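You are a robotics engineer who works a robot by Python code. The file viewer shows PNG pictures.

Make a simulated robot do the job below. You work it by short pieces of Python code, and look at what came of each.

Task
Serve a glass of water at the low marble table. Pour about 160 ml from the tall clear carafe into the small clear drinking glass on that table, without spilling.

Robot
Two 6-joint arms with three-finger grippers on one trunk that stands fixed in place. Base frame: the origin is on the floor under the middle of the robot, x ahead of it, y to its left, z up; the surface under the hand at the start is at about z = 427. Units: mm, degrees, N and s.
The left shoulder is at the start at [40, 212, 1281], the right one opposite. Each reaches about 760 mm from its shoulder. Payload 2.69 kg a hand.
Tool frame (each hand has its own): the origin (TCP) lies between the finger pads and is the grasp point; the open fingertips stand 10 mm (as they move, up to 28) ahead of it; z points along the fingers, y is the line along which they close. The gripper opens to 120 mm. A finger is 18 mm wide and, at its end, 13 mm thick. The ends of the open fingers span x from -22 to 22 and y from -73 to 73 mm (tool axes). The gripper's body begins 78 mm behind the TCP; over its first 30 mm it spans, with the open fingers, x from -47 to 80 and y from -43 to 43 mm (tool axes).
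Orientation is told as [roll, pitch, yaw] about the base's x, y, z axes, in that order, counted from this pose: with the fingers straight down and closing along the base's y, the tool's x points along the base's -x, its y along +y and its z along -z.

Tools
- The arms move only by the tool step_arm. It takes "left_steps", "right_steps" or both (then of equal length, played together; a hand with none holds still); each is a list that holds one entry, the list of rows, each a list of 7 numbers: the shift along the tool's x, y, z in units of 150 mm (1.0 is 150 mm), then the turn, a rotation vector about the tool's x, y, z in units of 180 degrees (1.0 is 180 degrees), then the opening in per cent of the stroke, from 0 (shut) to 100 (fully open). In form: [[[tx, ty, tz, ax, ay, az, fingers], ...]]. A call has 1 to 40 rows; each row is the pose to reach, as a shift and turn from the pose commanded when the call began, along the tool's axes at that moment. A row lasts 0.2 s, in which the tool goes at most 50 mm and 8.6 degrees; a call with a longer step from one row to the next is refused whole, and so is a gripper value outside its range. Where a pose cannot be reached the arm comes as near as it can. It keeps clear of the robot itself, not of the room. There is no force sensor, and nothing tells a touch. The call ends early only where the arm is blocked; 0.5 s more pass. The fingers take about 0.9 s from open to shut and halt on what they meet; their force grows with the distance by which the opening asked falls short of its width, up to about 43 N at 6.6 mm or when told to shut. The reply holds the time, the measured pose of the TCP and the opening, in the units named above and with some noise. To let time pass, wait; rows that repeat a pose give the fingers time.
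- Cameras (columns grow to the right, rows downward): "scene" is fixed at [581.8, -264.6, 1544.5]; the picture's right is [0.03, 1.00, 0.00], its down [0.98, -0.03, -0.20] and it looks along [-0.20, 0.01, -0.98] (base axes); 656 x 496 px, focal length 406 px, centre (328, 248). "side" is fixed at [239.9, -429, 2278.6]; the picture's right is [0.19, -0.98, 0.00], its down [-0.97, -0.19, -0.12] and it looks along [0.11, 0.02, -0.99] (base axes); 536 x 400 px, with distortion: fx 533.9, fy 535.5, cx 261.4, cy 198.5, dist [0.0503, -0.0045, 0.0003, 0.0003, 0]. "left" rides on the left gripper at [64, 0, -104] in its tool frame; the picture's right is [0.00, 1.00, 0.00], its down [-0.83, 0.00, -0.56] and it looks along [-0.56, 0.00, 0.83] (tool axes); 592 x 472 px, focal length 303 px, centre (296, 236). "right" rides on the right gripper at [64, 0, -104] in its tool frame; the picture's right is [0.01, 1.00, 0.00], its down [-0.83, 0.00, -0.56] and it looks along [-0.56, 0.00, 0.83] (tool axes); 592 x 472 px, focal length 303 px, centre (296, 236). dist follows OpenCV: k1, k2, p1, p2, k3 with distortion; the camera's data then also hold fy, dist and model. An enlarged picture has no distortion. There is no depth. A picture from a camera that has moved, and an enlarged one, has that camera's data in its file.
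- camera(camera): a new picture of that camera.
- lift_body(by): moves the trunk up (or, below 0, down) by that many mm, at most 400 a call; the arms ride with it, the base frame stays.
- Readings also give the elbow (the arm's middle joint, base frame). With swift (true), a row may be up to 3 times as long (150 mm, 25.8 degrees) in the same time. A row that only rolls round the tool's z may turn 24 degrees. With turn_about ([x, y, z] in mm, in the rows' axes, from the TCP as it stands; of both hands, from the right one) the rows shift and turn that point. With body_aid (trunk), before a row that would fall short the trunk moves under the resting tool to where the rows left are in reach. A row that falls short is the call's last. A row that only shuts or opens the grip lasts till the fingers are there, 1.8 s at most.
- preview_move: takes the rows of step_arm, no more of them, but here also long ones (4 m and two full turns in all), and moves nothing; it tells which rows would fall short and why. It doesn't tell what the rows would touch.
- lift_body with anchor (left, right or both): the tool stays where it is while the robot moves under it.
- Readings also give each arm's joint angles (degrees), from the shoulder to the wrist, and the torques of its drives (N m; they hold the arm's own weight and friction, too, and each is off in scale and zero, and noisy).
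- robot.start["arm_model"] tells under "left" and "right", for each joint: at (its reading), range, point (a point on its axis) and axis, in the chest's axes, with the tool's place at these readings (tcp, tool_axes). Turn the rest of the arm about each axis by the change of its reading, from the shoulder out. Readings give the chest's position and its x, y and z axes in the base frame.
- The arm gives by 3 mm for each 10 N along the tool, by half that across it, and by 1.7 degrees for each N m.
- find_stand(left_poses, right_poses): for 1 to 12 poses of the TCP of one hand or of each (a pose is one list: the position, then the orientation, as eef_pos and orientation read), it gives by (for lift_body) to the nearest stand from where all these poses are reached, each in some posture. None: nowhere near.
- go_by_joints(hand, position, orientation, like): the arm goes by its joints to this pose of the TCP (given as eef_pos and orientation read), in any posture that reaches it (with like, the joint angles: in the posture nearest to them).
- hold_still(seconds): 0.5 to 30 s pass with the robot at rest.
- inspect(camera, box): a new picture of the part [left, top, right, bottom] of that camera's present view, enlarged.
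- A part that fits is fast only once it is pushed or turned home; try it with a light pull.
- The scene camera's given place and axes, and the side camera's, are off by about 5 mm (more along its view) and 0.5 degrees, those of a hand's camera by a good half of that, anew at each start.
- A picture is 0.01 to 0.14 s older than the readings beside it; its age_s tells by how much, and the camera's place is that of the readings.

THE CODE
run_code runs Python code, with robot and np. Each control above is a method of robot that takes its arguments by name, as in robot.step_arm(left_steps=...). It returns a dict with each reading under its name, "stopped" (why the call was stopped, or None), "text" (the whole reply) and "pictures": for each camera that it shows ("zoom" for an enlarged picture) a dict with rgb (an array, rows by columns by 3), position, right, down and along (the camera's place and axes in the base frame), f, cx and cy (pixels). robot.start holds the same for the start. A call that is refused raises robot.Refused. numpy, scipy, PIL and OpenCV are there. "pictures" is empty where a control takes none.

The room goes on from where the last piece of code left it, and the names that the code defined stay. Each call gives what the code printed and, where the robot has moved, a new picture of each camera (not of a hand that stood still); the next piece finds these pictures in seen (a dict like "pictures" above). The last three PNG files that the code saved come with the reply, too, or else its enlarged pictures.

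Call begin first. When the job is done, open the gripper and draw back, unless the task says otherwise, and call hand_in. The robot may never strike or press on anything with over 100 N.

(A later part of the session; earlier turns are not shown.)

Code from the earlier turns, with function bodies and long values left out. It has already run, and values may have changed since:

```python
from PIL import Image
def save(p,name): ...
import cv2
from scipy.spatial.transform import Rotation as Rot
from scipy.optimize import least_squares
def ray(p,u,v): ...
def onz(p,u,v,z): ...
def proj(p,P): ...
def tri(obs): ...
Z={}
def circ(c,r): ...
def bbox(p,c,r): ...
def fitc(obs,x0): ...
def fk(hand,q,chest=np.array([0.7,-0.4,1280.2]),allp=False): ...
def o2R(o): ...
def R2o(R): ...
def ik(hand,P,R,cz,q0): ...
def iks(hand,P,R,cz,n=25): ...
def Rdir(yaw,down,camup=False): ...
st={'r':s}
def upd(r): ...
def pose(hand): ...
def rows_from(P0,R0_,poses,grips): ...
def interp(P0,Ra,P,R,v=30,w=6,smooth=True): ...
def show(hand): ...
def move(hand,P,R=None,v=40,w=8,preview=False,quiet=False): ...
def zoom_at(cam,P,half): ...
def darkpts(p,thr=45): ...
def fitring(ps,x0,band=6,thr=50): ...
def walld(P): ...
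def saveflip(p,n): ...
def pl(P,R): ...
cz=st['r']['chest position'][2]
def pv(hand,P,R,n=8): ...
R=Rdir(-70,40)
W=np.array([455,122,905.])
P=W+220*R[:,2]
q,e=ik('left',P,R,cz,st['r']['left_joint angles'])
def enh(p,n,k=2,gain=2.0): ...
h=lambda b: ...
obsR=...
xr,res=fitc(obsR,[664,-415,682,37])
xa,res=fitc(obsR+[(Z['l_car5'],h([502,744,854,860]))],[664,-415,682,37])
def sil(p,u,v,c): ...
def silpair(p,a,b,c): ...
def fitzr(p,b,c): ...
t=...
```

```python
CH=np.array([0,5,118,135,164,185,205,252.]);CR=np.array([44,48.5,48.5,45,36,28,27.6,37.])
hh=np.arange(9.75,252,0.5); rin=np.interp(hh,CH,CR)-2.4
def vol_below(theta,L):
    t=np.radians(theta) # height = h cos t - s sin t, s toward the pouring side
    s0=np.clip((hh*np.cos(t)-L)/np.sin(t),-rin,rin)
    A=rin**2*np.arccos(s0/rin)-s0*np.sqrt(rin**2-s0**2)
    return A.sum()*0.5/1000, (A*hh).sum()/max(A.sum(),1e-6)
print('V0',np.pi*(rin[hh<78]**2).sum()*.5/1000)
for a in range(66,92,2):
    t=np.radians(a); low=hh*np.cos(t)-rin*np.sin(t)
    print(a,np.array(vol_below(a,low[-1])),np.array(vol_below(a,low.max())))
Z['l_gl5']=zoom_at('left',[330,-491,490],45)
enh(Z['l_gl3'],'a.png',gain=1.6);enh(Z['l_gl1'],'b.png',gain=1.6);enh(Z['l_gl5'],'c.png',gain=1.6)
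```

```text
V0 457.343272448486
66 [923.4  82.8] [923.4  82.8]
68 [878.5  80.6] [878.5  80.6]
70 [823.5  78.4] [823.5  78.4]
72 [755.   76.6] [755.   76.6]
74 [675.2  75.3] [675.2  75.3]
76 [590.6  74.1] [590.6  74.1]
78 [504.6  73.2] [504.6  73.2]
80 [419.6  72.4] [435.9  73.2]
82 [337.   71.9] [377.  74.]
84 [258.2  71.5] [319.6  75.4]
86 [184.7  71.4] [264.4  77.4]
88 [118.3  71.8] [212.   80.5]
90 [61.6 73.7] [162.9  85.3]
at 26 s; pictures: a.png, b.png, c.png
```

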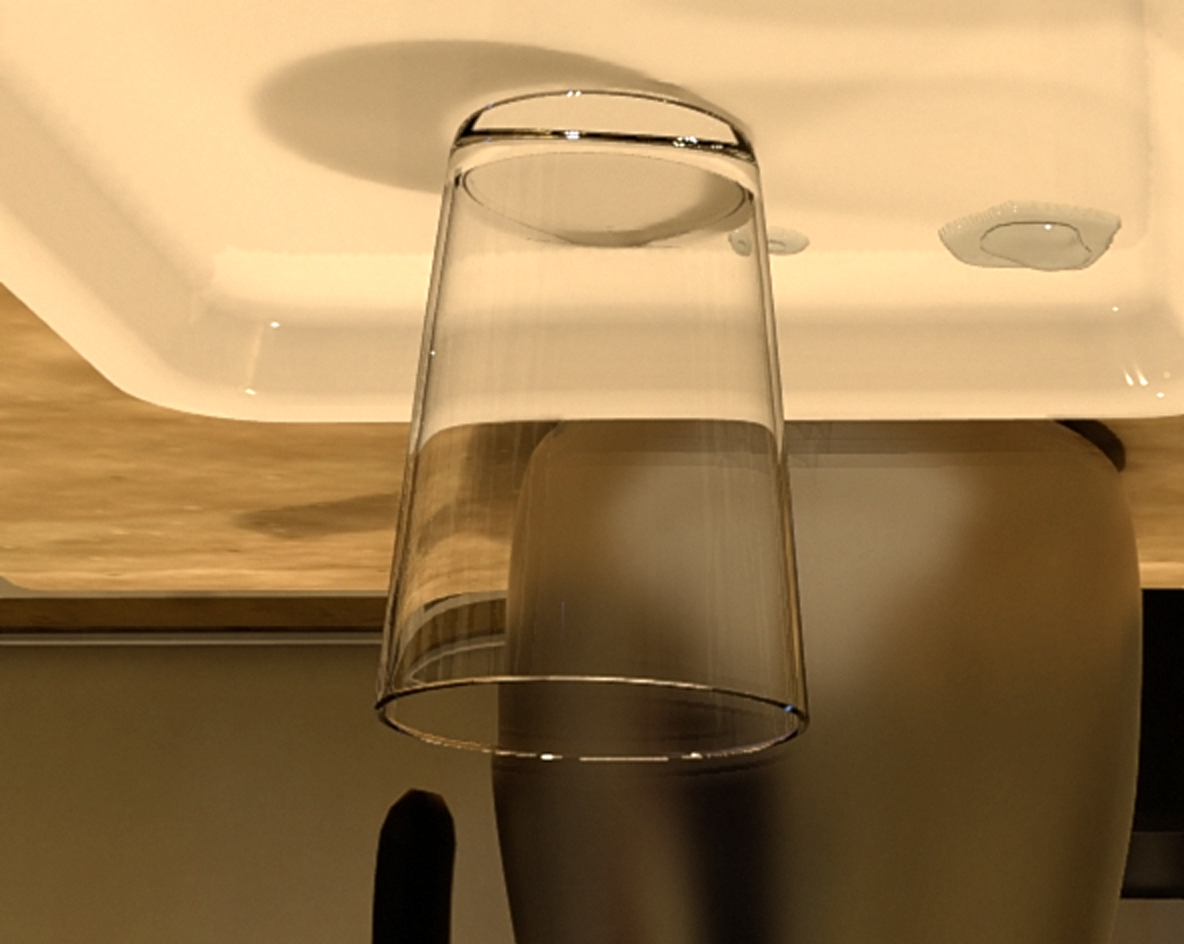

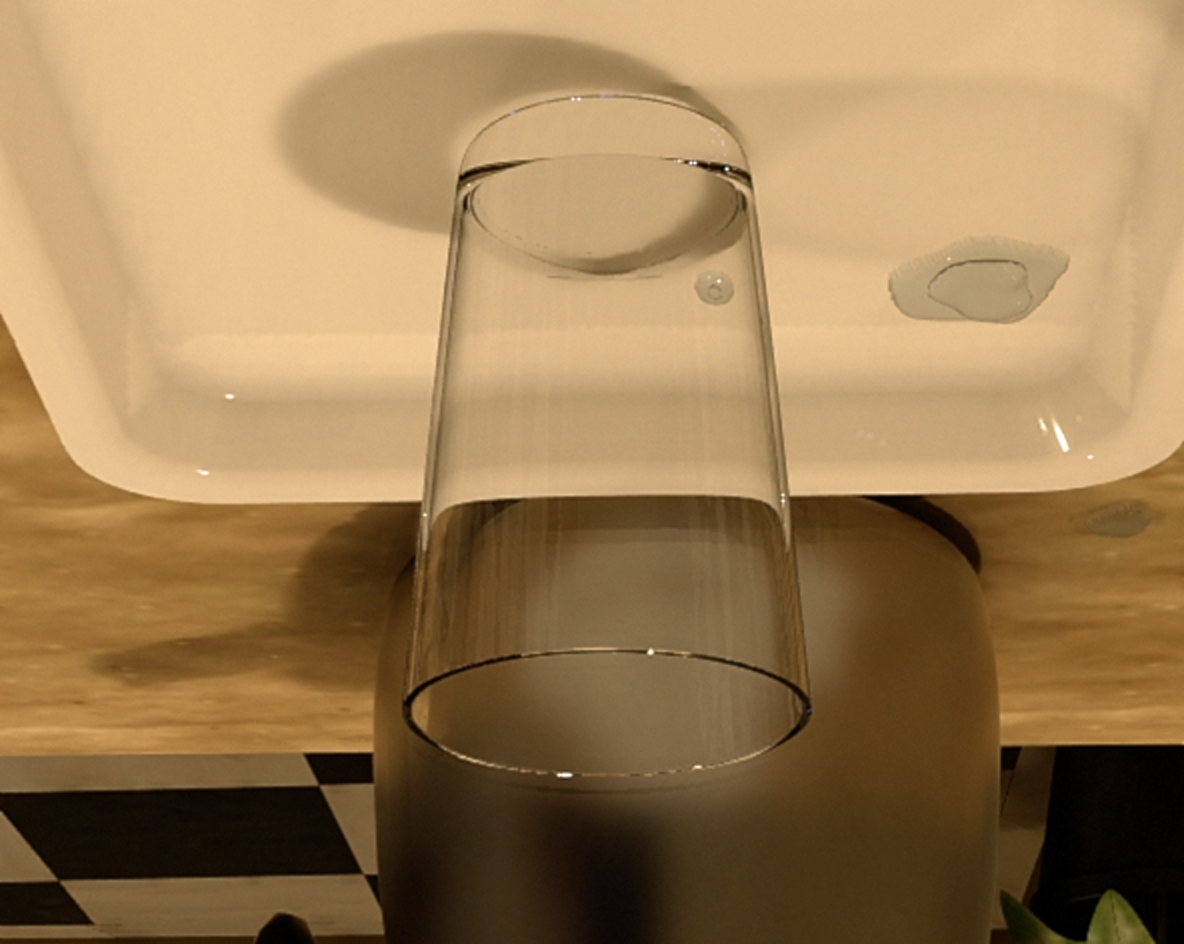

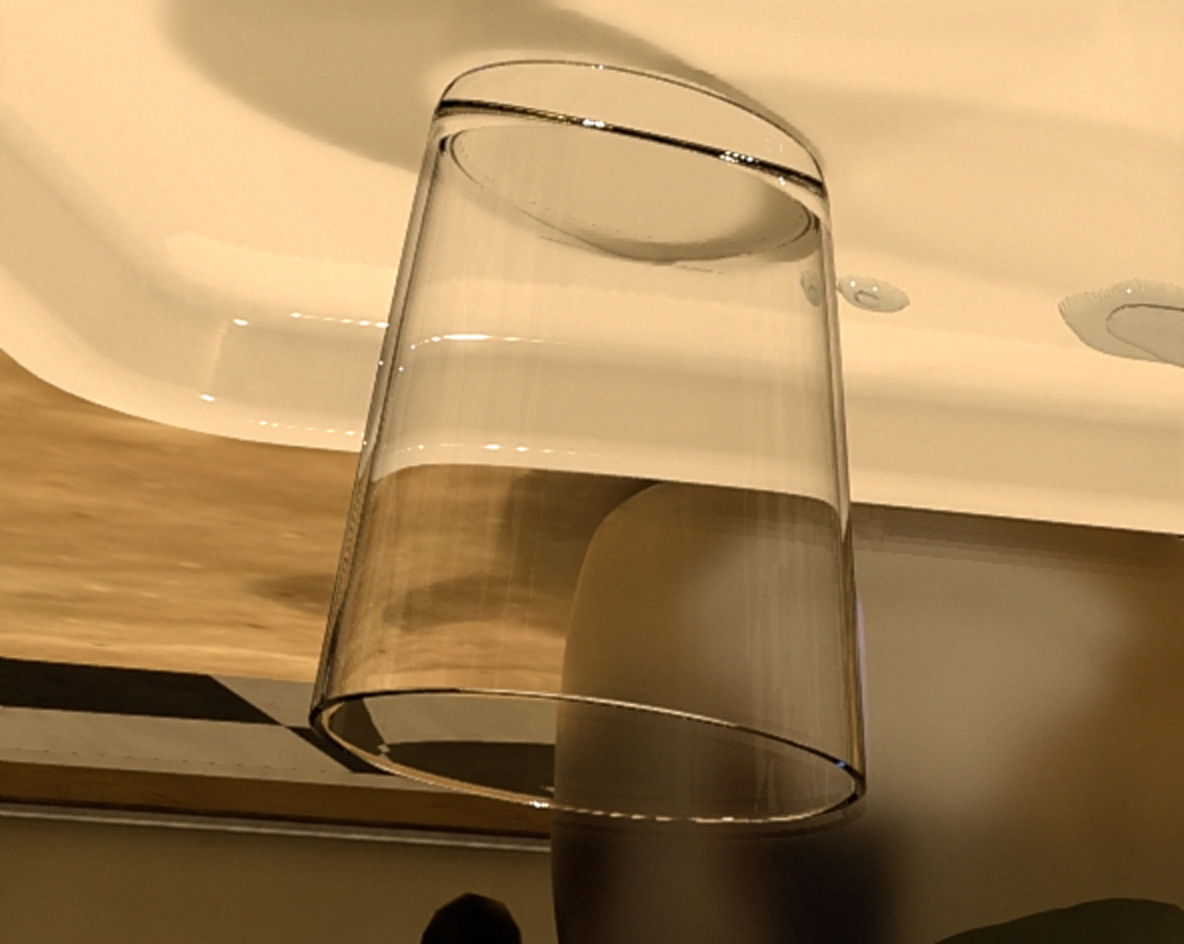

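```python
gR=[(Z['r_gl'],[180,356,105,305]),(Z['r_gl3'],[164,443,196,434])]
gL=[(Z['l_gl3'],h([375,810,676,761])),(Z['l_gl1'],h([402,813,648,778])),(Z['l_gl5'],h([309,867,687,824]))]
xg,res=fitc(gR+gL,[330,-491,535,37]);print(xg,res)
print(fitc(gL,[330,-491,535,37]))
for k,rim,bot,prs in [('l_gl3',[375,810,676,761],[458,755,152,234],[((447,165),(761,178)),((411,440),(786,448))]),('l_gl1',[402,813,648,778],[465,746,154,260],[((457,190),(754,190)),((430,440),(784,440))]),('l_gl5',[309,867,687,824],[444,818,125,248],[((431,130),(831,205))])]:
    print(k,fitzr(Z[k],h(rim),xg),fitzr(Z[k],h(bot),xg),[silpair(Z[k],a,b,xg) for a,b in prs])
for z,dn,sh in [(525,20,0),(525,20,5),(525,22,3),(520,24,3),(530,18,3)]:
    R=Rdir(-17.7,dn);P=np.array([670,-413.5,z])-sh*Rdir(-17.7,0)[:,2]
    print(z,dn,sh,ik('right',P,R,876,[40,16,0,30,0,-11,15]))
```

```text
[ 331.2 -491.   534.6   36.8] [-1.9 -1.1  2.9  2.  -0.2 -1.3  3.9  1.9  1.9  3.8  4.2  2.  -1.  -0.8  2.2  1.3 -6.3 -4.3 -6.3 -7.6]
(array([ 330.9, -496. ,  533.6,   37. ]), array([ 3.9,  4.9,  4.1,  1.7, -1.3, -1.8,  4. ,  2.7, -2. , -1.7, -5. , -6.8]))
l_gl3 (array([533.5,  36.6,  -1. ]), array([-0.2,  0.2,  1. , -1.2])) (array([440.6,  25.1,  -0.9]), array([ 1.2, -1.2, -3.4,  3.7])) [array([436.8,  27. ,  -1.4]), array([485.5,  31.8,  -1.2])]
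l_gl1 (array([533.9,  36.8,   0.4]), array([-0.1,  0.1,  0.4, -0.4])) (array([440. ,  24.7,   0.3]), array([ 2. , -2. , -4.3,  4.7])) [array([436.8,  26.9,   0.3]), array([483.6,  31.9,   0.4])]
l_gl5 (array([536.8,  36.7,   1.8]), array([-0.3,  0.3,  1.2, -1.4])) (array([443.1,  24.7,   1.5]), array([ 1.8, -1.9, -4.5,  5. ])) [array([439.6,  27. ,   1.2])]
525 20 0 (array([ 45.4,  15.4,   0. ,  26. , -36.6,  -4.1,  48.9]), np.float64(4.5186889558904373e-13))
525 20 5 (array([ 42.2,  15.5,   0. ,  32.2, -22.3,  -7. ,  35.4]), np.float64(1.0053860072793343e-12))
525 22 3 (array([ 43.3,  15.7,   0. ,  31.8, -12.1,  -9.3,  25. ]), np.float64(1.87986109760164e-13))
520 24 3 (array([ 44.6,  15.7,   0. ,  29.7,  -7.6, -10.3,  20.3]), np.float64(4.458927041168777e-13))
530 18 3 (array([ 42.4,  15.5,   0. ,  31.2, -40.1,  -4.9,  53. ]), np.float64(3.6563251723491053e-13))
at 26 s; pictures: none, as the robot has not moved
```

```python
GL=np.array([331,-491,534.])
CAR=np.array([670,-413.5,427.])
Rg=Rdir(-17.7,22); Pg=np.array([670,-413.5,524])-3*Rdir(-17.7,0)[:,2]
u_t=Rg.T@np.array([0,0,1.]); base_t=Rg.T@(CAR-Pg)
def pourR(psi,side,theta):
    d=Rdir(psi,0)[:,2]; m=np.cross([0,0,1],d)*side   # side +1: mouth to the left
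    return Rot.from_rotvec(np.cross([0,0,1],m)*np.radians(theta)).as_matrix()@Rdir(psi,22),m
def lip_of(P,R):
    u=R@u_t; top=P+R@base_t+252*u; dn=np.array([0,0,-1.])+u*u[2]; n=np.linalg.norm(dn)
    return top+37*dn/max(n,1e-6)
def pourpose(psi,side,theta,back=15,up=18):
    R,m=pourR(psi,side,theta); L=lip_of(np.zeros(3),R); return GL-back*m+[0,0,up]-L,R
for psi,side,cz in [(-60,-1,880),(-80,1,980),(-70,1,980),(-90,1,980),(-90,1,900),(-100,1,950)]:
    P,R=pourpose(psi,side,80); q=np.array([43,15.7,0,31.8,-12,-9.3,25.]);print('---',psi,side,cz,P)
    way=[(Pg,Rg,876),(Pg+[-40,10,80],Rg,876),(np.array([520,-420,690.]),Rdir(-30,22),cz),(np.array([P[0],P[1],690.]),Rdir(psi,22),cz),(P+[0,0,30],pourR(psi,side,30)[0],cz),(P,R,cz),(*pourpose(psi,side,87),cz)]
    for (Pa,Ra,ca),(Pb,Rb,cb) in zip(way[:-1],way[1:]):
        me=0;m6=999
        for t,(Pi,Ri) in zip(np.linspace(0,1,9)[1:],[(Pa+(Pb-Pa)*t,Ra@Rot.from_rotvec(Rot.from_matrix(Ra.T@Rb).as_rotvec()*t).as_matrix()) for t in np.linspace(0,1,9)[1:]]):
            q,e=ik('right',Pi,Ri,ca+(cb-ca)*t,q);me=max(me,e);m6=min(m6,abs(q[5]))
        pts=fk('right',q,np.array([0,0,cb]),True)[2]
        print(q,round(me,1),round(m6),'elb',pts[3],'wr',pts[5])
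```

```text
--- -60 -1 880 [ 480.2 -401.4  561.5]
[ 28.6  19.9   0.   76.3  -0.8 -39.7  19.7] 0.0 15 elb [ 196.2 -311.6  647.5] wr [ 431.8 -340.1  686.6]
[ 17.3  28.7   0.  114.4  -7.2 -73.2  35.2] 0.0 44 elb [ 142.9 -352.6  642.9] wr [ 342.3 -317.4  772.6]
[ 24.6   2.9   0.  109.7 -50.9 -86.8  39. ] 0.0 76 elb [ 187.1 -226.7  625.6] wr [ 377.4 -224.   772.6]
[  8.6   7.2   0.  104.1 -46.3 -64.4  84. ] 0.0 64 elb [ 110.5 -248.5  596.7] wr [ 341.7 -244.6  663. ]
[ -0.1   9.8   0.   93.  -70.8 -39.3 161.6] 0.0 39 elb [  67.1 -261.9  591.3] wr [ 307.  -264.5  575.9]
[ -0.8  10.6   0.   95.8 -71.6 -39.5 168. ] 0.0 39 elb [  63.6 -265.7  591.6] wr [ 304.  -266.3  585.2]
--- -80 1 980 [ 159.1 -518.3  561.5]
[ 28.6  19.9   0.   76.3  -0.8 -39.7  19.7] 0.0 15 elb [ 196.2 -311.6  647.5] wr [ 431.8 -340.1  686.6]
[  8.8  22.8   0.  101.5 -17.1 -53.5  41.9] 0.0 42 elb [ 108.4 -325.4  717.3] wr [ 342.3 -317.4  772.6]
[ -46.4   51.6    0.   138.2  -29.1 -110.1  109.6] 0.0 61 elb [ -72.9 -441.6  834.5] wr [ 122.9 -316.6  772.5]
[-29.   24.1   0.  109.8 -48.2 -95.4  71.4] 0.0 95 elb [ -65.5 -331.8  732.7] wr [ 163.5 -309.5  663. ]
[-14.3  14.4   0.   79.7 -67.5 -96.6  34.2] 0.0 96 elb [  -3.3 -285.   698.2] wr [ 203.  -302.5  575.9]
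[-14.6  14.8   0.   82.5 -69.8 -98.8  25.1] 0.0 97 elb [  -4.9 -286.9  698.9] wr [ 206.4 -301.9  585.2]
--- -70 1 980 [ 166.4 -547.7  561.5]
[ 28.6  19.9   0.   76.3  -0.8 -39.7  19.7] 0.0 15 elb [ 196.2 -311.6  647.5] wr [ 431.8 -340.1  686.6]
[  8.8  22.8   0.  101.5 -17.1 -53.5  41.9] 0.0 42 elb [ 108.4 -325.4  717.3] wr [ 342.3 -317.4  772.6]
[ -66.    77.     0.   134.8  -19.9 -104.8  138.5] 3.4 59 elb [  -9.3 -497.4  927.9] wr [  98.3 -352.5  768.9]
[-35.8  32.6   0.  109.4 -43.8 -86.1  76.7] 0.0 86 elb [ -81.9 -369.8  763.5] wr [ 134.6 -341.2  663. ]
[-19.5  18.9   0.   81.4 -67.2 -87.   36.8] 0.0 87 elb [ -26.6 -307.   709.5] wr [ 172.2 -327.5  575.9]
[-20.   19.4   0.   84.4 -68.8 -89.4  28.1] 0.0 87 elb [ -28.8 -309.3  710.9] wr [ 175.5 -326.3  585.2]
--- -90 1 980 [ 156.9 -488.   561.5]
[ 28.6  19.9   0.   76.3  -0.8 -39.7  19.7] 0.0 15 elb [ 196.2 -311.6  647.5] wr [ 431.8 -340.1  686.6]
[  8.8  22.8   0.  101.5 -17.1 -53.5  41.9] 0.0 42 elb [ 108.4 -325.4  717.3] wr [ 342.3 -317.4  772.6]
[ -32.1   31.6    0.   137.7  -43.7 -115.    88.8] 0.9 62 elb [ -69.3 -365.4  753.8] wr [ 155.8 -282.7  771.5]
[ -21.7   16.8    0.   107.7  -53.5 -103.9   68.1] 0.0 104 elb [ -38.1 -296.5  709.1] wr [ 197.5 -283.2  663. ]
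[  -8.    10.8    0.    75.6  -67.5 -105.9   33.6] 0.0 105 elb [  27.1 -267.   691.2] wr [ 237.6 -283.3  575.9]
[  -8.3   11.1    0.    78.3  -70.3 -108.    24. ] 0.0 106 elb [  25.9 -268.6  691.5] wr [ 241.  -283.3  585.2]
--- -90 1 900 [ 156.9 -488.   561.5]
[ 28.6  19.9   0.   76.3  -0.8 -39.7  19.7] 0.0 15 elb [ 196.2 -311.6  647.5] wr [ 431.8 -340.1  686.6]
[ 15.   27.6   0.  112.4  -9.  -69.4  36.4] 0.0 44 elb [ 133.9 -347.8  656.5] wr [ 342.3 -317.4  772.6]
[ -25.9   25.1    0.   144.   -60.8 -115.    70. ] 38.8 78 elb [ -51.2 -336.1  649.2] wr [ 165.3 -261.2  722.2]
[ -23.3   22.5    0.   125.6  -54.  -115.    55.6] 33.2 115 elb [ -41.8 -323.9  640.3] wr [ 194.  -279.4  656.1]
[ -13.5   14.8    0.   100.1  -69.8 -113.9   15. ] 6.6 114 elb [   0.8 -286.9  618.1] wr [ 237.5 -283.3  575.9]
[ -13.1   15.2    0.   101.9  -73.2 -115.     5. ] 0.2 114 elb [   2.8 -289.   618.4] wr [ 240.9 -283.2  585.1]
--- -100 1 950 [ 160.1 -457.8  561.5]
[ 28.6  19.9   0.   76.3  -0.8 -39.7  19.7] 0.0 15 elb [ 196.2 -311.6  647.5] wr [ 431.8 -340.1  686.6]
[ 10.5  24.6   0.  106.2 -13.9 -59.5  39.6] 0.0 42 elb [ 115.9 -334.1  693.3] wr [ 342.3 -317.4  772.6]
[ -20.5   13.6    0.   138.7  -66.1 -115.    69.3] 15.8 69 elb [ -34.  -280.7  673.5] wr [ 188.  -242.9  757.8]
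[ -14.9   12.     0.   110.4  -60.3 -115.    61.4] 14.9 115 elb [  -7.2 -273.   666. ] wr [ 232.9 -261.1  660. ]
[  -5.     8.6    0.    79.9  -69.8 -115.    27.8] 12.1 115 elb [  42.5 -255.8  659. ] wr [ 266.  -266.2  570.9]
[  -6.1    8.5    0.    83.1  -74.1 -115.    17.6] 18.5 115 elb [  36.8 -255.3  658.9] wr [ 263.5 -263.6  579.1]
at 26 s; pictures: none, as the robot has not moved
```

```python
for psi in [-70,-80,-90]:
    P,R=pourpose(psi,1,80)
    ps=[pl(P,R),pl(*pourpose(psi,1,87)),pl(P+[0,0,30],pourR(psi,1,30)[0]),pl([P[0]+50,P[1],670],Rdir(psi,22)),pl([330,-480,680],Rdir(-60,22))]
    print(psi,[robot.find_stand(right_poses=[p])['by'] for p in ps],robot.find_stand(right_poses=ps)['by'])
dg=Rdir(-17.7,0)[:,2]
Ppre=Pg-110*dg+[0,0,20]
print(pv('right',Ppre,Rg), pv('right',Pg,Rg))
move('right',Ppre,Rg,v=25,w=5)
```

```text
-70 [0.0, 0.0, 0.0, 100.0, 0.0] 100.0
-80 [0.0, 0.0, 100.0, 100.0, 0.0] 100.0
-90 [100.0, 100.0, 100.0, 100.0, 0.0] 100.0
every row is in reach every row is in reach
right t 28.6 [560.9, -380.6, 546.9] [0.0, -68.0, -17.8] gap 120.2 q [12.4, 18.5, 0.0, 87.2, -9.0, -35.7, 29.2] elb [129.3, -305.6, 614.8] chest 879.5
at 29 s; pictures: scene, right, side
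```

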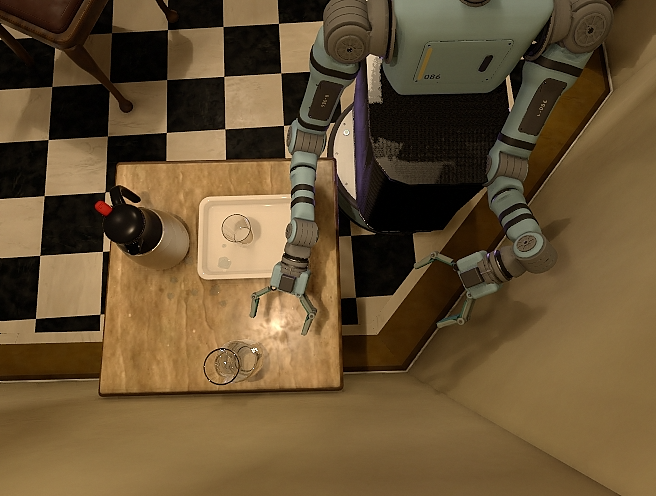

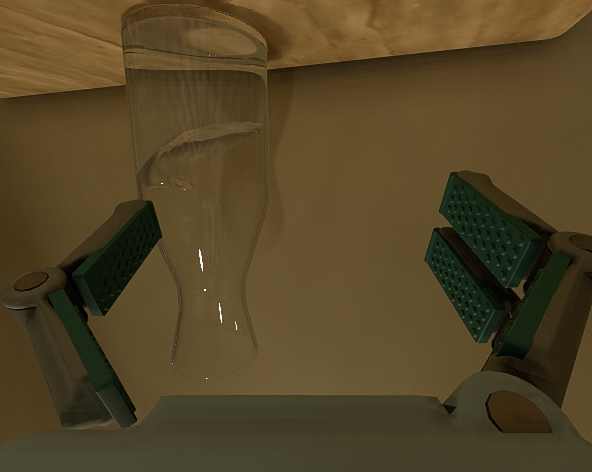

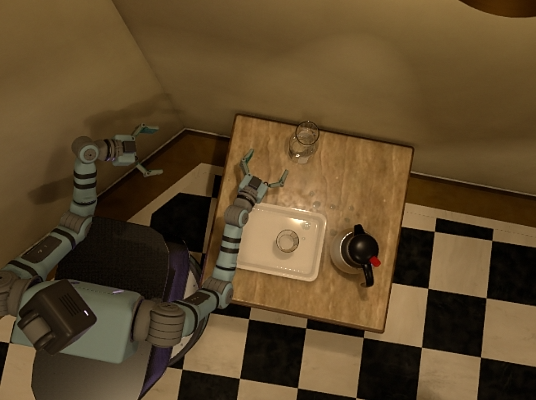

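```python
print(st['r']['text'])
a=seen['scene']
r=upd(robot.hold_still(seconds=3));show('right')
p1=robot.inspect(camera='scene',box=[170,290,330,410])['pictures']['zoom'];save(p1,'a.png')
p2=robot.camera(camera='left')['pictures']['left'];save(p2,'b.png')
p3=robot.camera(camera='right')['pictures']['right'];enh(p3,'c.png')
```

```text
time_s: 28.6
left_eef_pos: [512.7, -35.0, 660.3]
left_orientation: [0.3, -50.0, -69.9]
left_finger_gap: 120.1
left_joint angles: [40.7, -15.2, 0.0, 85.1, 31.6, -98.3, -49.6]
left_joint torques: [11.14, -3.0, 0.42, 5.01, 0.83, 0.47, -0.11]
left_elbow: [247.0, 131.6, 681.1]
right_eef_pos: [560.9, -380.6, 546.9]
right_orientation: [0.0, -68.0, -17.8]
right_finger_gap: 120.2
right_joint angles: [12.4, 18.5, 0.0, 87.2, -9.0, -35.7, 29.2]
right_joint torques: [9.8, 4.78, -0.21, 6.41, -0.35, 1.27, 0.12]
right_elbow: [129.3, -305.6, 614.8]
right joints allow a turn about the tool's z of: [140.0, -200.0]
trunk travel left (down, up): [-5.0, 493.0]
chest position: [0.0, -1.2, 879.5]
chest axes: [[1.0, 0.0, -0.0003], [0.0, 1.0, 0.0002], [0.0003, -0.0002, 1.0]]
right t 35.9 [561.0, -380.7, 546.7] [0.0, -68.0, -17.8] gap 120.2 q [12.4, 18.5, 0.0, 87.1, -9.0, -35.7, 29.2] elb [129.3, -305.6, 614.8] chest 879.5
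at 36 s; pictures: scene, side, a.png, b.png, c.png
```

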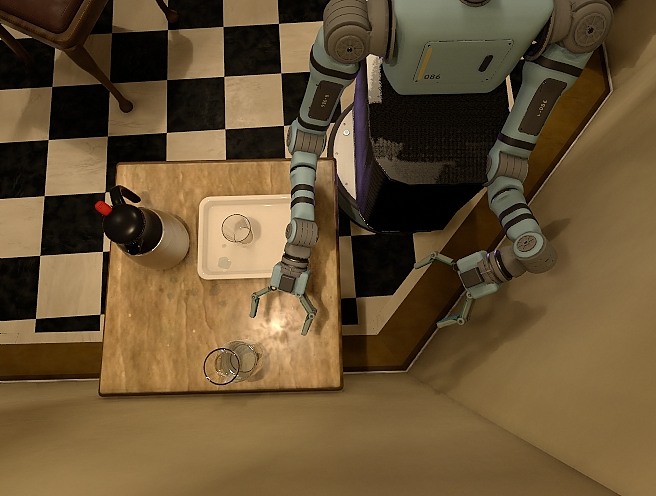

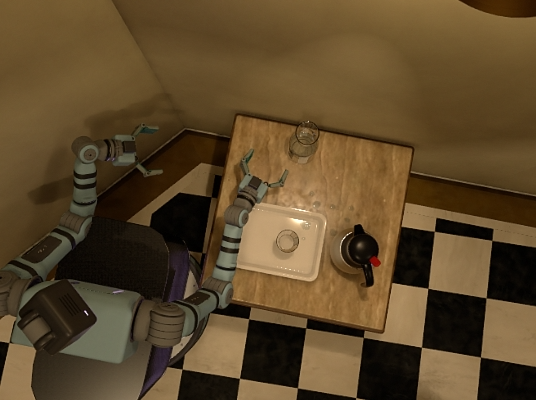

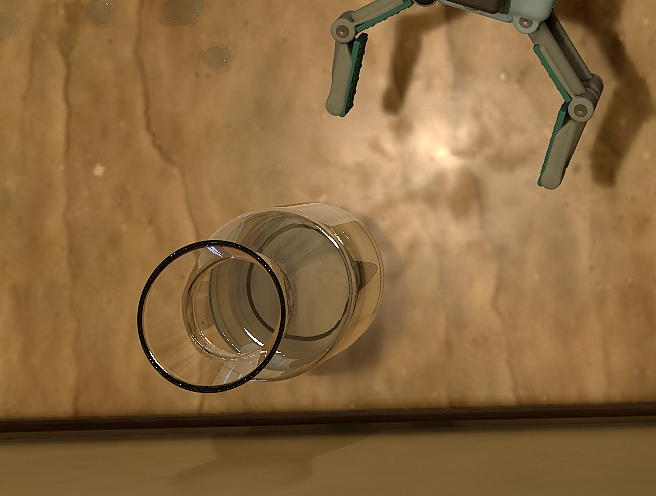

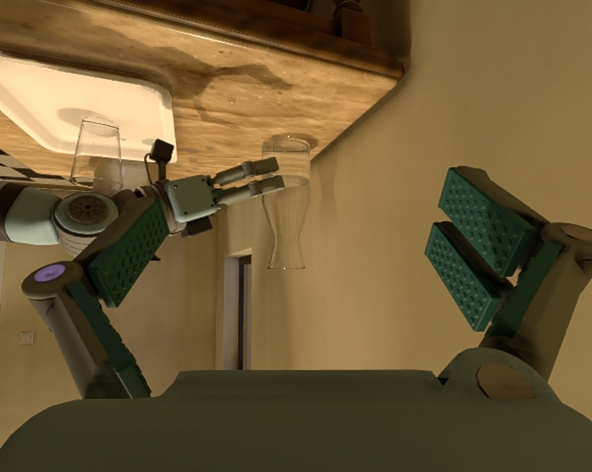

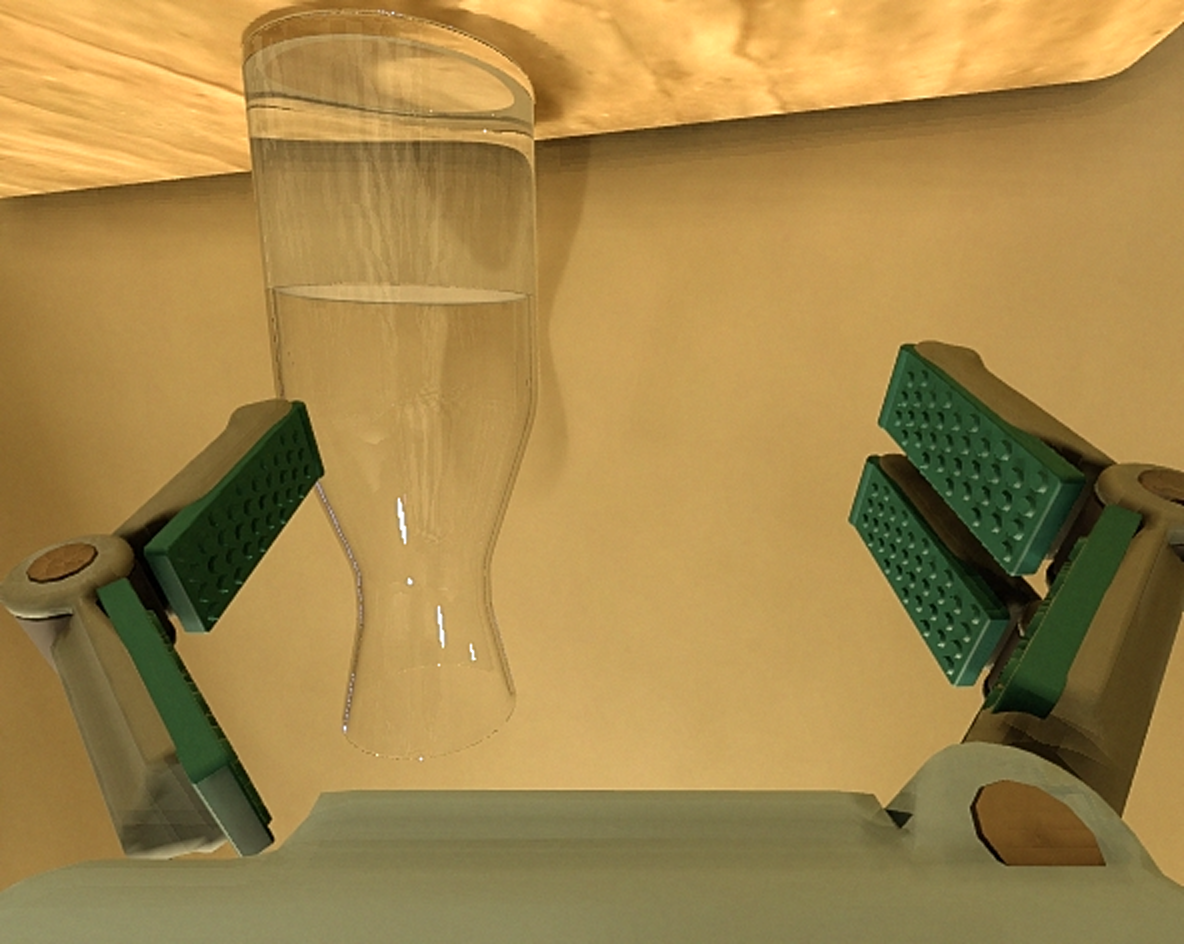

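```python
def axis_from(sils,r=48.5,x0=(657,-490)):
    def f(c):
        return [abs(sil(p,u,v,np.array(c))[1])-r for p,u,v in sils]
    o=least_squares(f,x0);return o.x,o.fun
pl6=zoom_at('left',[657,-490,560],75);enh(pl6,'a.png')
print(axis_from([(p3,249/2,110/2),(p3,535/2,150/2),(p3,268/2,290/2),(p3,537/2,292/2),(p3,279/2,395/2),(p3,537/2,395/2)]))
# scene: shift of the rim between then and now
old=onz(Z['sc_car'],306.5,311,679);new=onz(p1,211.5,315.5,679);print(old,new,CAR+new-old)
```

```text
(array([ 656.7, -484.9]), array([ 0.1,  0.2, -0. ,  0.2, -0.1, -0.4]))
[ 665.1 -415.2  679. ] [ 650.9 -485.3  679. ] [ 655.7 -483.6  427. ]
at 36 s; pictures: a.png
```

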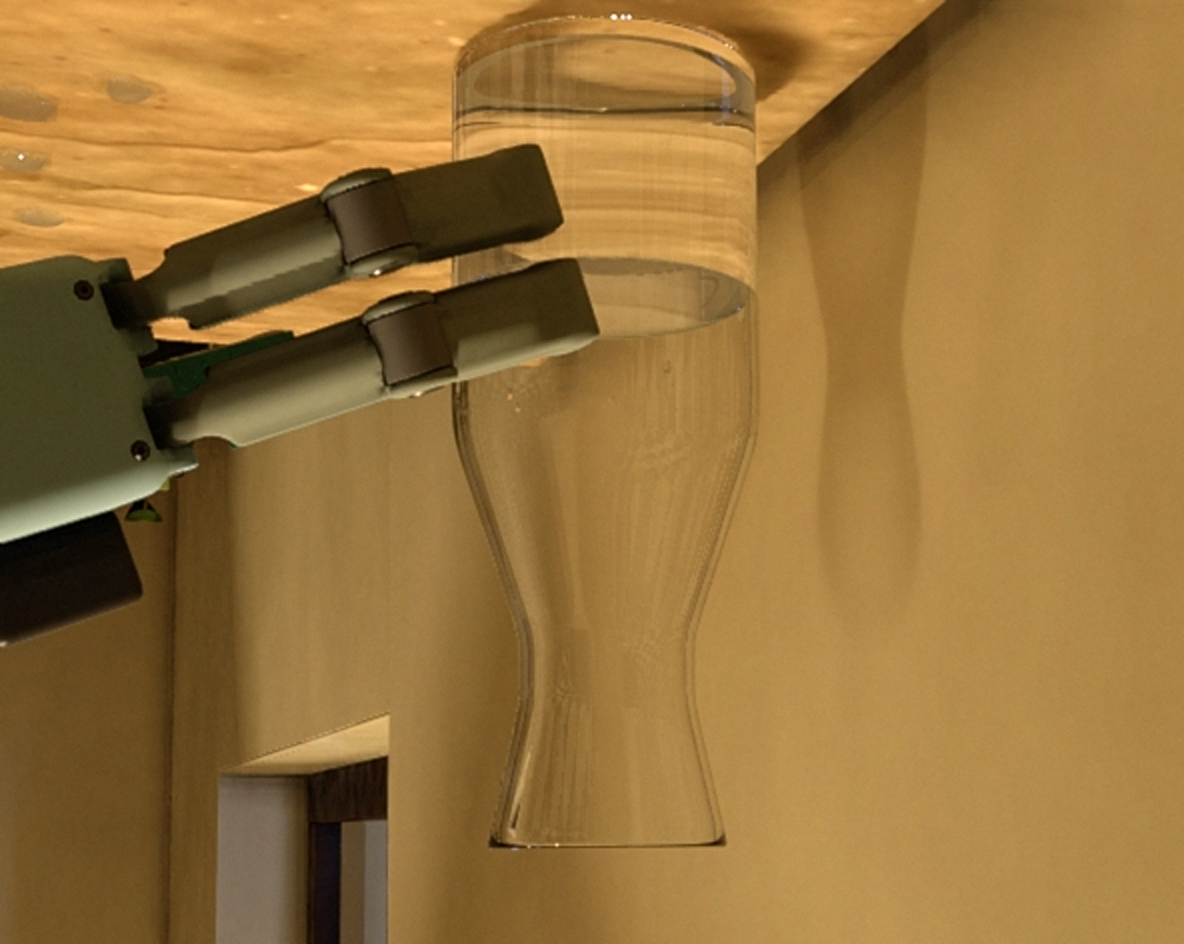

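```python
CAR0=CAR.copy(); CAR=np.array([656.5,-484.5,427.])
print([silpair(pl6,a,b,CAR) for a,b in [((453,100),(757,100)),((453,410),(759,420)),((490,846),(726,846))]])
for z,dn,sh in [(524,22,3),(524,24,6),(528,22,5),(528,24,5),(530,22,4),(532,22,3),(532,22,6),(535,20,4)]:
    R=Rdir(-23.8,dn);P=CAR+[0,0,z-427]-sh*Rdir(-23.8,0)[:,2]
    q,e=ik('right',P,R,875,[40,16,0,30,0,-11,15])
    print(z,dn,sh,q,round(e,1),pv('right',P+[0,0,4.5],R)[:130])
```

```text
[array([439. ,  48.8,   2.4]), array([541.8,  48.2,   2.4]), array([676.6,  36.3,   2.5])]
524 22 3 [  52.    20.6    0.    12.1 -115.3   -2.1  129.7] 3.0 right hand would fall short: row 8 (row 8: the arm is stretched; short by 7.0 mm and 0.0 degrees; no clear posture reaches the las
524 24 6 [ 50.4  20.8   0.   16.7 -18.   -4.3  33. ] 0.0 every row is in reach
528 22 5 [ 49.5  20.8   0.   17.8 -40.   -3.1  55.2] 0.0 right hand would fall short: row 8 (row 8: the arm is stretched; short by 4.0 mm and 0.0 degrees; another posture of the arm reach
528 24 5 [ 49.   21.    0.   20.7 -10.7  -6.8  26.1] 0.0 every row is in reach
530 22 4 [ 49.5  20.8   0.   18.3 -33.9  -3.5  49.1] 0.0 right hand would fall short: row 8 (row 8: the arm is stretched; short by 4.0 mm and 0.0 degrees; another posture of the arm reach
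532 22 3 [ 49.6  20.9   0.   18.7 -29.2  -3.8  44.4] 0.0 every row is in reach
532 22 6 [ 46.3  21.1   0.   25.3 -16.7  -7.1  33. ] 0.0 every row is in reach
535 20 4 [ 47.3  20.9   0.   22.3 -43.5  -3.9  59.4] 0.0 right hand would fall short: row 8 (row 8: the arm is stretched; short by 4.0 mm and 0.0 degrees; another posture of the arm reach
at 36 s; pictures: scene, side
```

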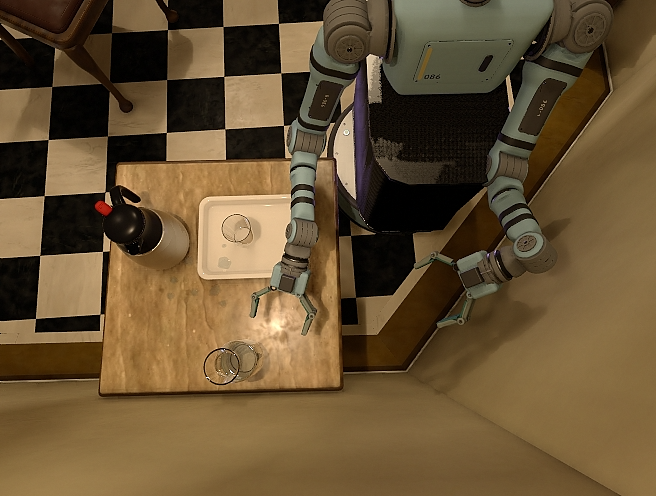

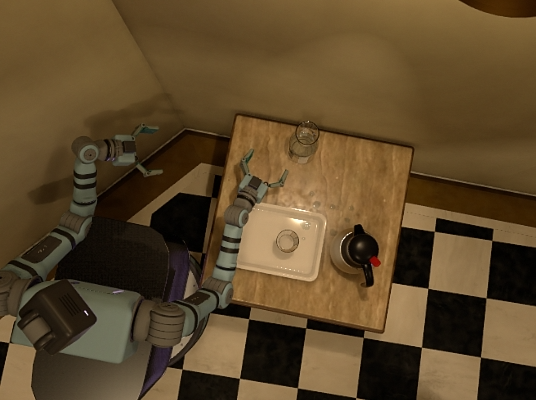

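```python
r=upd(robot.lift_body(by=-5));show('right')
dg=Rdir(-23.8,0)[:,2];Rg=Rdir(-23.8,24);Pg=CAR+[0,0,101]-5*dg
move('right',Pg-95*dg+[0,0,10],Rg,v=20,w=4)
upd(robot.hold_still(seconds=1));show('right')
p3=robot.camera(camera='right')['pictures']['right'];enh(p3,'c.png')
```

```text
right t 36.7 [561.8, -379.0, 542.4] [0.0, -68.0, -17.8] gap 120.2 q [12.5, 18.4, 0.0, 87.1, -9.0, -35.7, 29.2] elb [125.7, -305.9, 612.2] chest 874.9
right t 38.2 [564.7, -443.7, 536.2] [0.3, -66.0, -23.8] gap 120.2 q [16.3, 24.4, 0.0, 78.7, -7.4, -35.2, 34.1] elb [142.5, -332.4, 629.6] chest 874.9
right t 39.2 [563.8, -444.3, 535.8] [0.2, -66.0, -23.8] gap 120.2 q [16.2, 24.3, 0.0, 78.8, -7.6, -35.2, 34.3] elb [137.8, -332.2, 628.0] chest 874.9
at 39 s; pictures: scene, right, left, side, c.png
```

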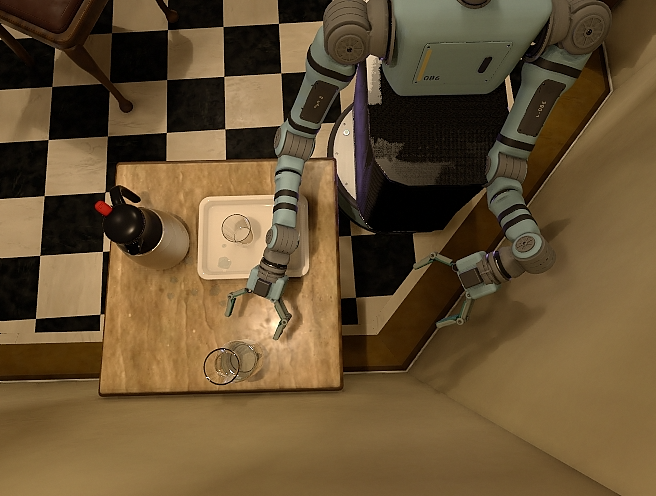

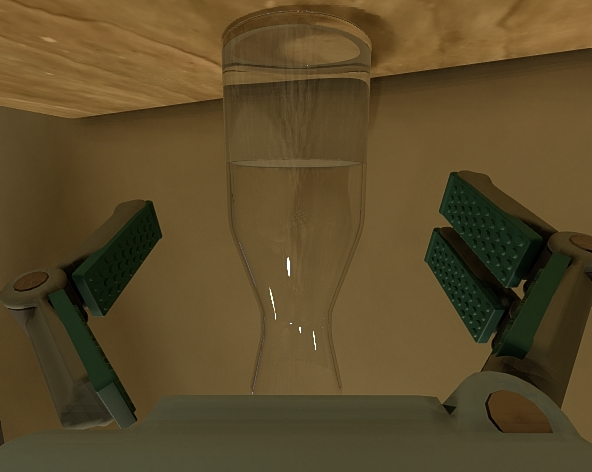

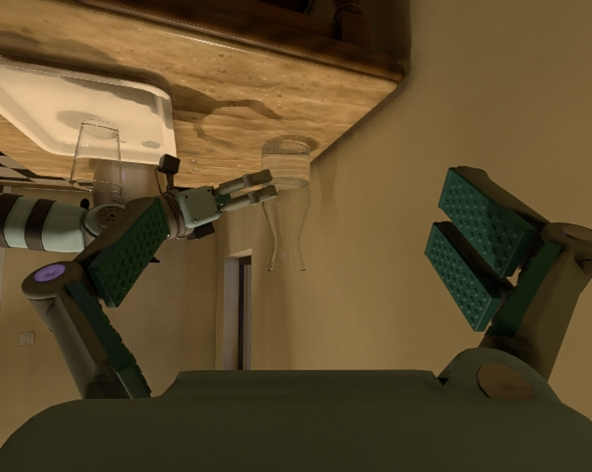

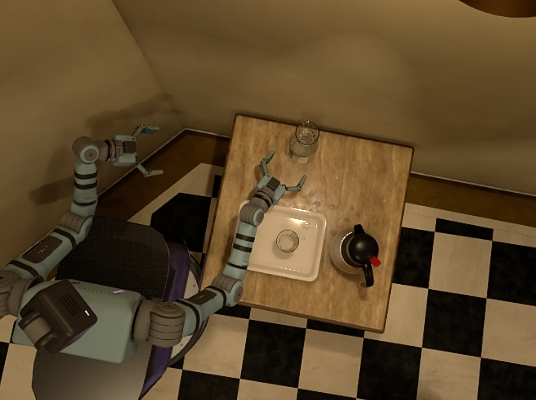

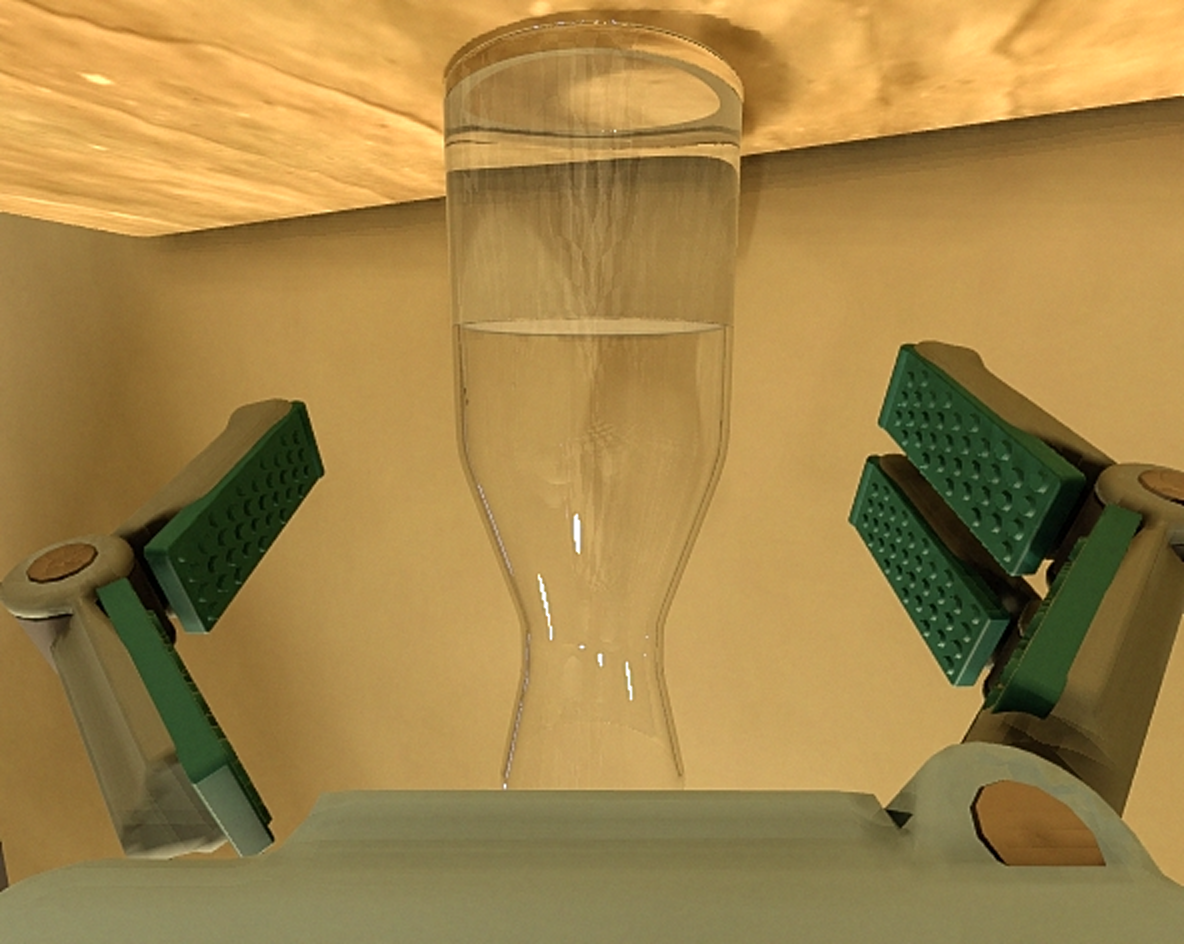

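```python
print(axis_from([(p3,444/2,110/2),(p3,743/2,110/2),(p3,452/2,325/2),(p3,733/2,325/2),(p3,456/2,430/2),(p3,730/2,430/2)]))
print('water z',sil(p3,593/2,326/2,CAR))
move('right',Pg-45*dg+[0,0,3],Rg,v=10,w=3)
```

```text
(array([ 653.7, -484. ]), array([ 0.1,  0. , -0. , -0.3, -0.1,  0.2]))
water z (np.float64(506.3618154593722), array(-0.6))
right t 41.0 [611.8, -463.7, 531.6] [0.2, -66.0, -23.7] gap 120.2 q [29.1, 22.7, 0.0, 57.7, -5.9, -25.5, 28.2] elb [198.9, -324.7, 650.5] chest 874.9
at 41 s; pictures: scene, right, side
```

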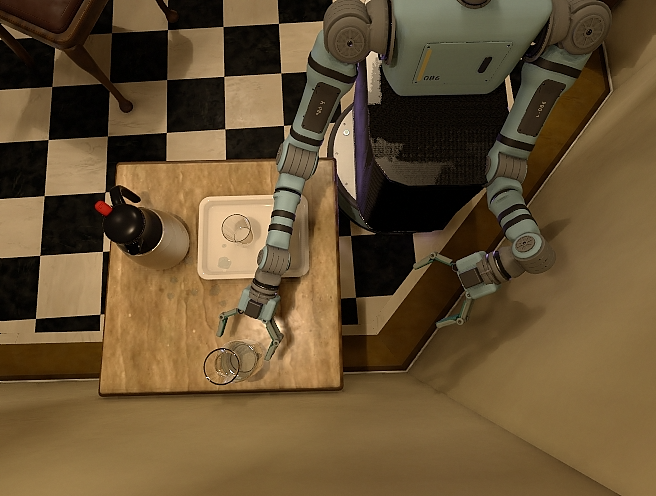

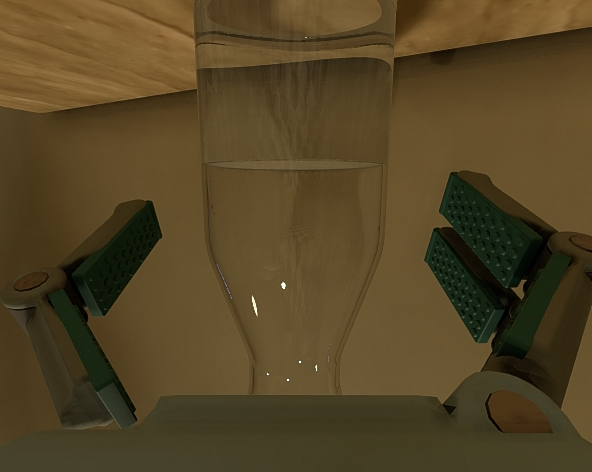

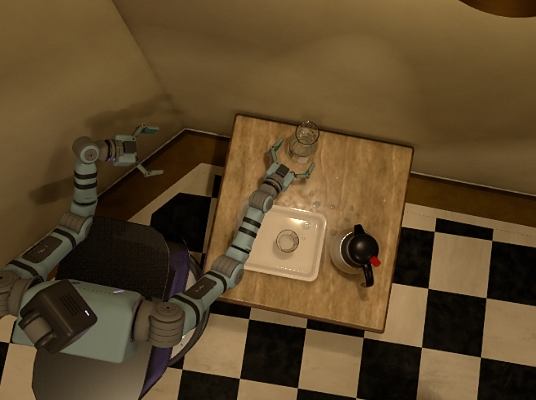

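```python
p=seen['right'];print(axis_from([(p,197,60),(p,394,60),(p,202,165),(p,388,165)]))
CAR=np.array([654.,-484.3,427.]);Pg=CAR+[0,0,100]-4*dg
print(pv('right',Pg,Rg))
move('right',Pg,Rg,v=8,w=3);print(st['r']['text'].split('right_elbow')[1])
pl7=zoom_at('left',[657,-490,530],50);enh(pl7,'a.png')
ps=robot.inspect(camera='scene',box=[190,310,300,400])['pictures']['zoom'];save(ps,'b.png')
```

```text
(array([ 654.7, -483.6]), array([-0.1,  0.1,  0.1, -0.1]))
every row is in reach
right t 43.3 [649.3, -484.1, 527.2] [0.2, -66.1, -24.3] gap 120.2 q [47.1, 21.2, 0.0, 24.3, -10.5, -8.6, 26.7] elb [257.6, -317.6, 710.4] chest 874.9
: [257.6, -317.6, 710.4]
right joints allow a turn about the tool's z of: [150.0, -200.0]
trunk travel left (down, up): [0.0, 497.0]
chest position: [0.2, -0.5, 874.9]
chest axes: [[1.0, 0.0, -0.0002], [0.0, 1.0, 0.0002], [0.0002, -0.0002, 1.0]]
at 43 s; pictures: scene, right, side, a.png, b.png
```

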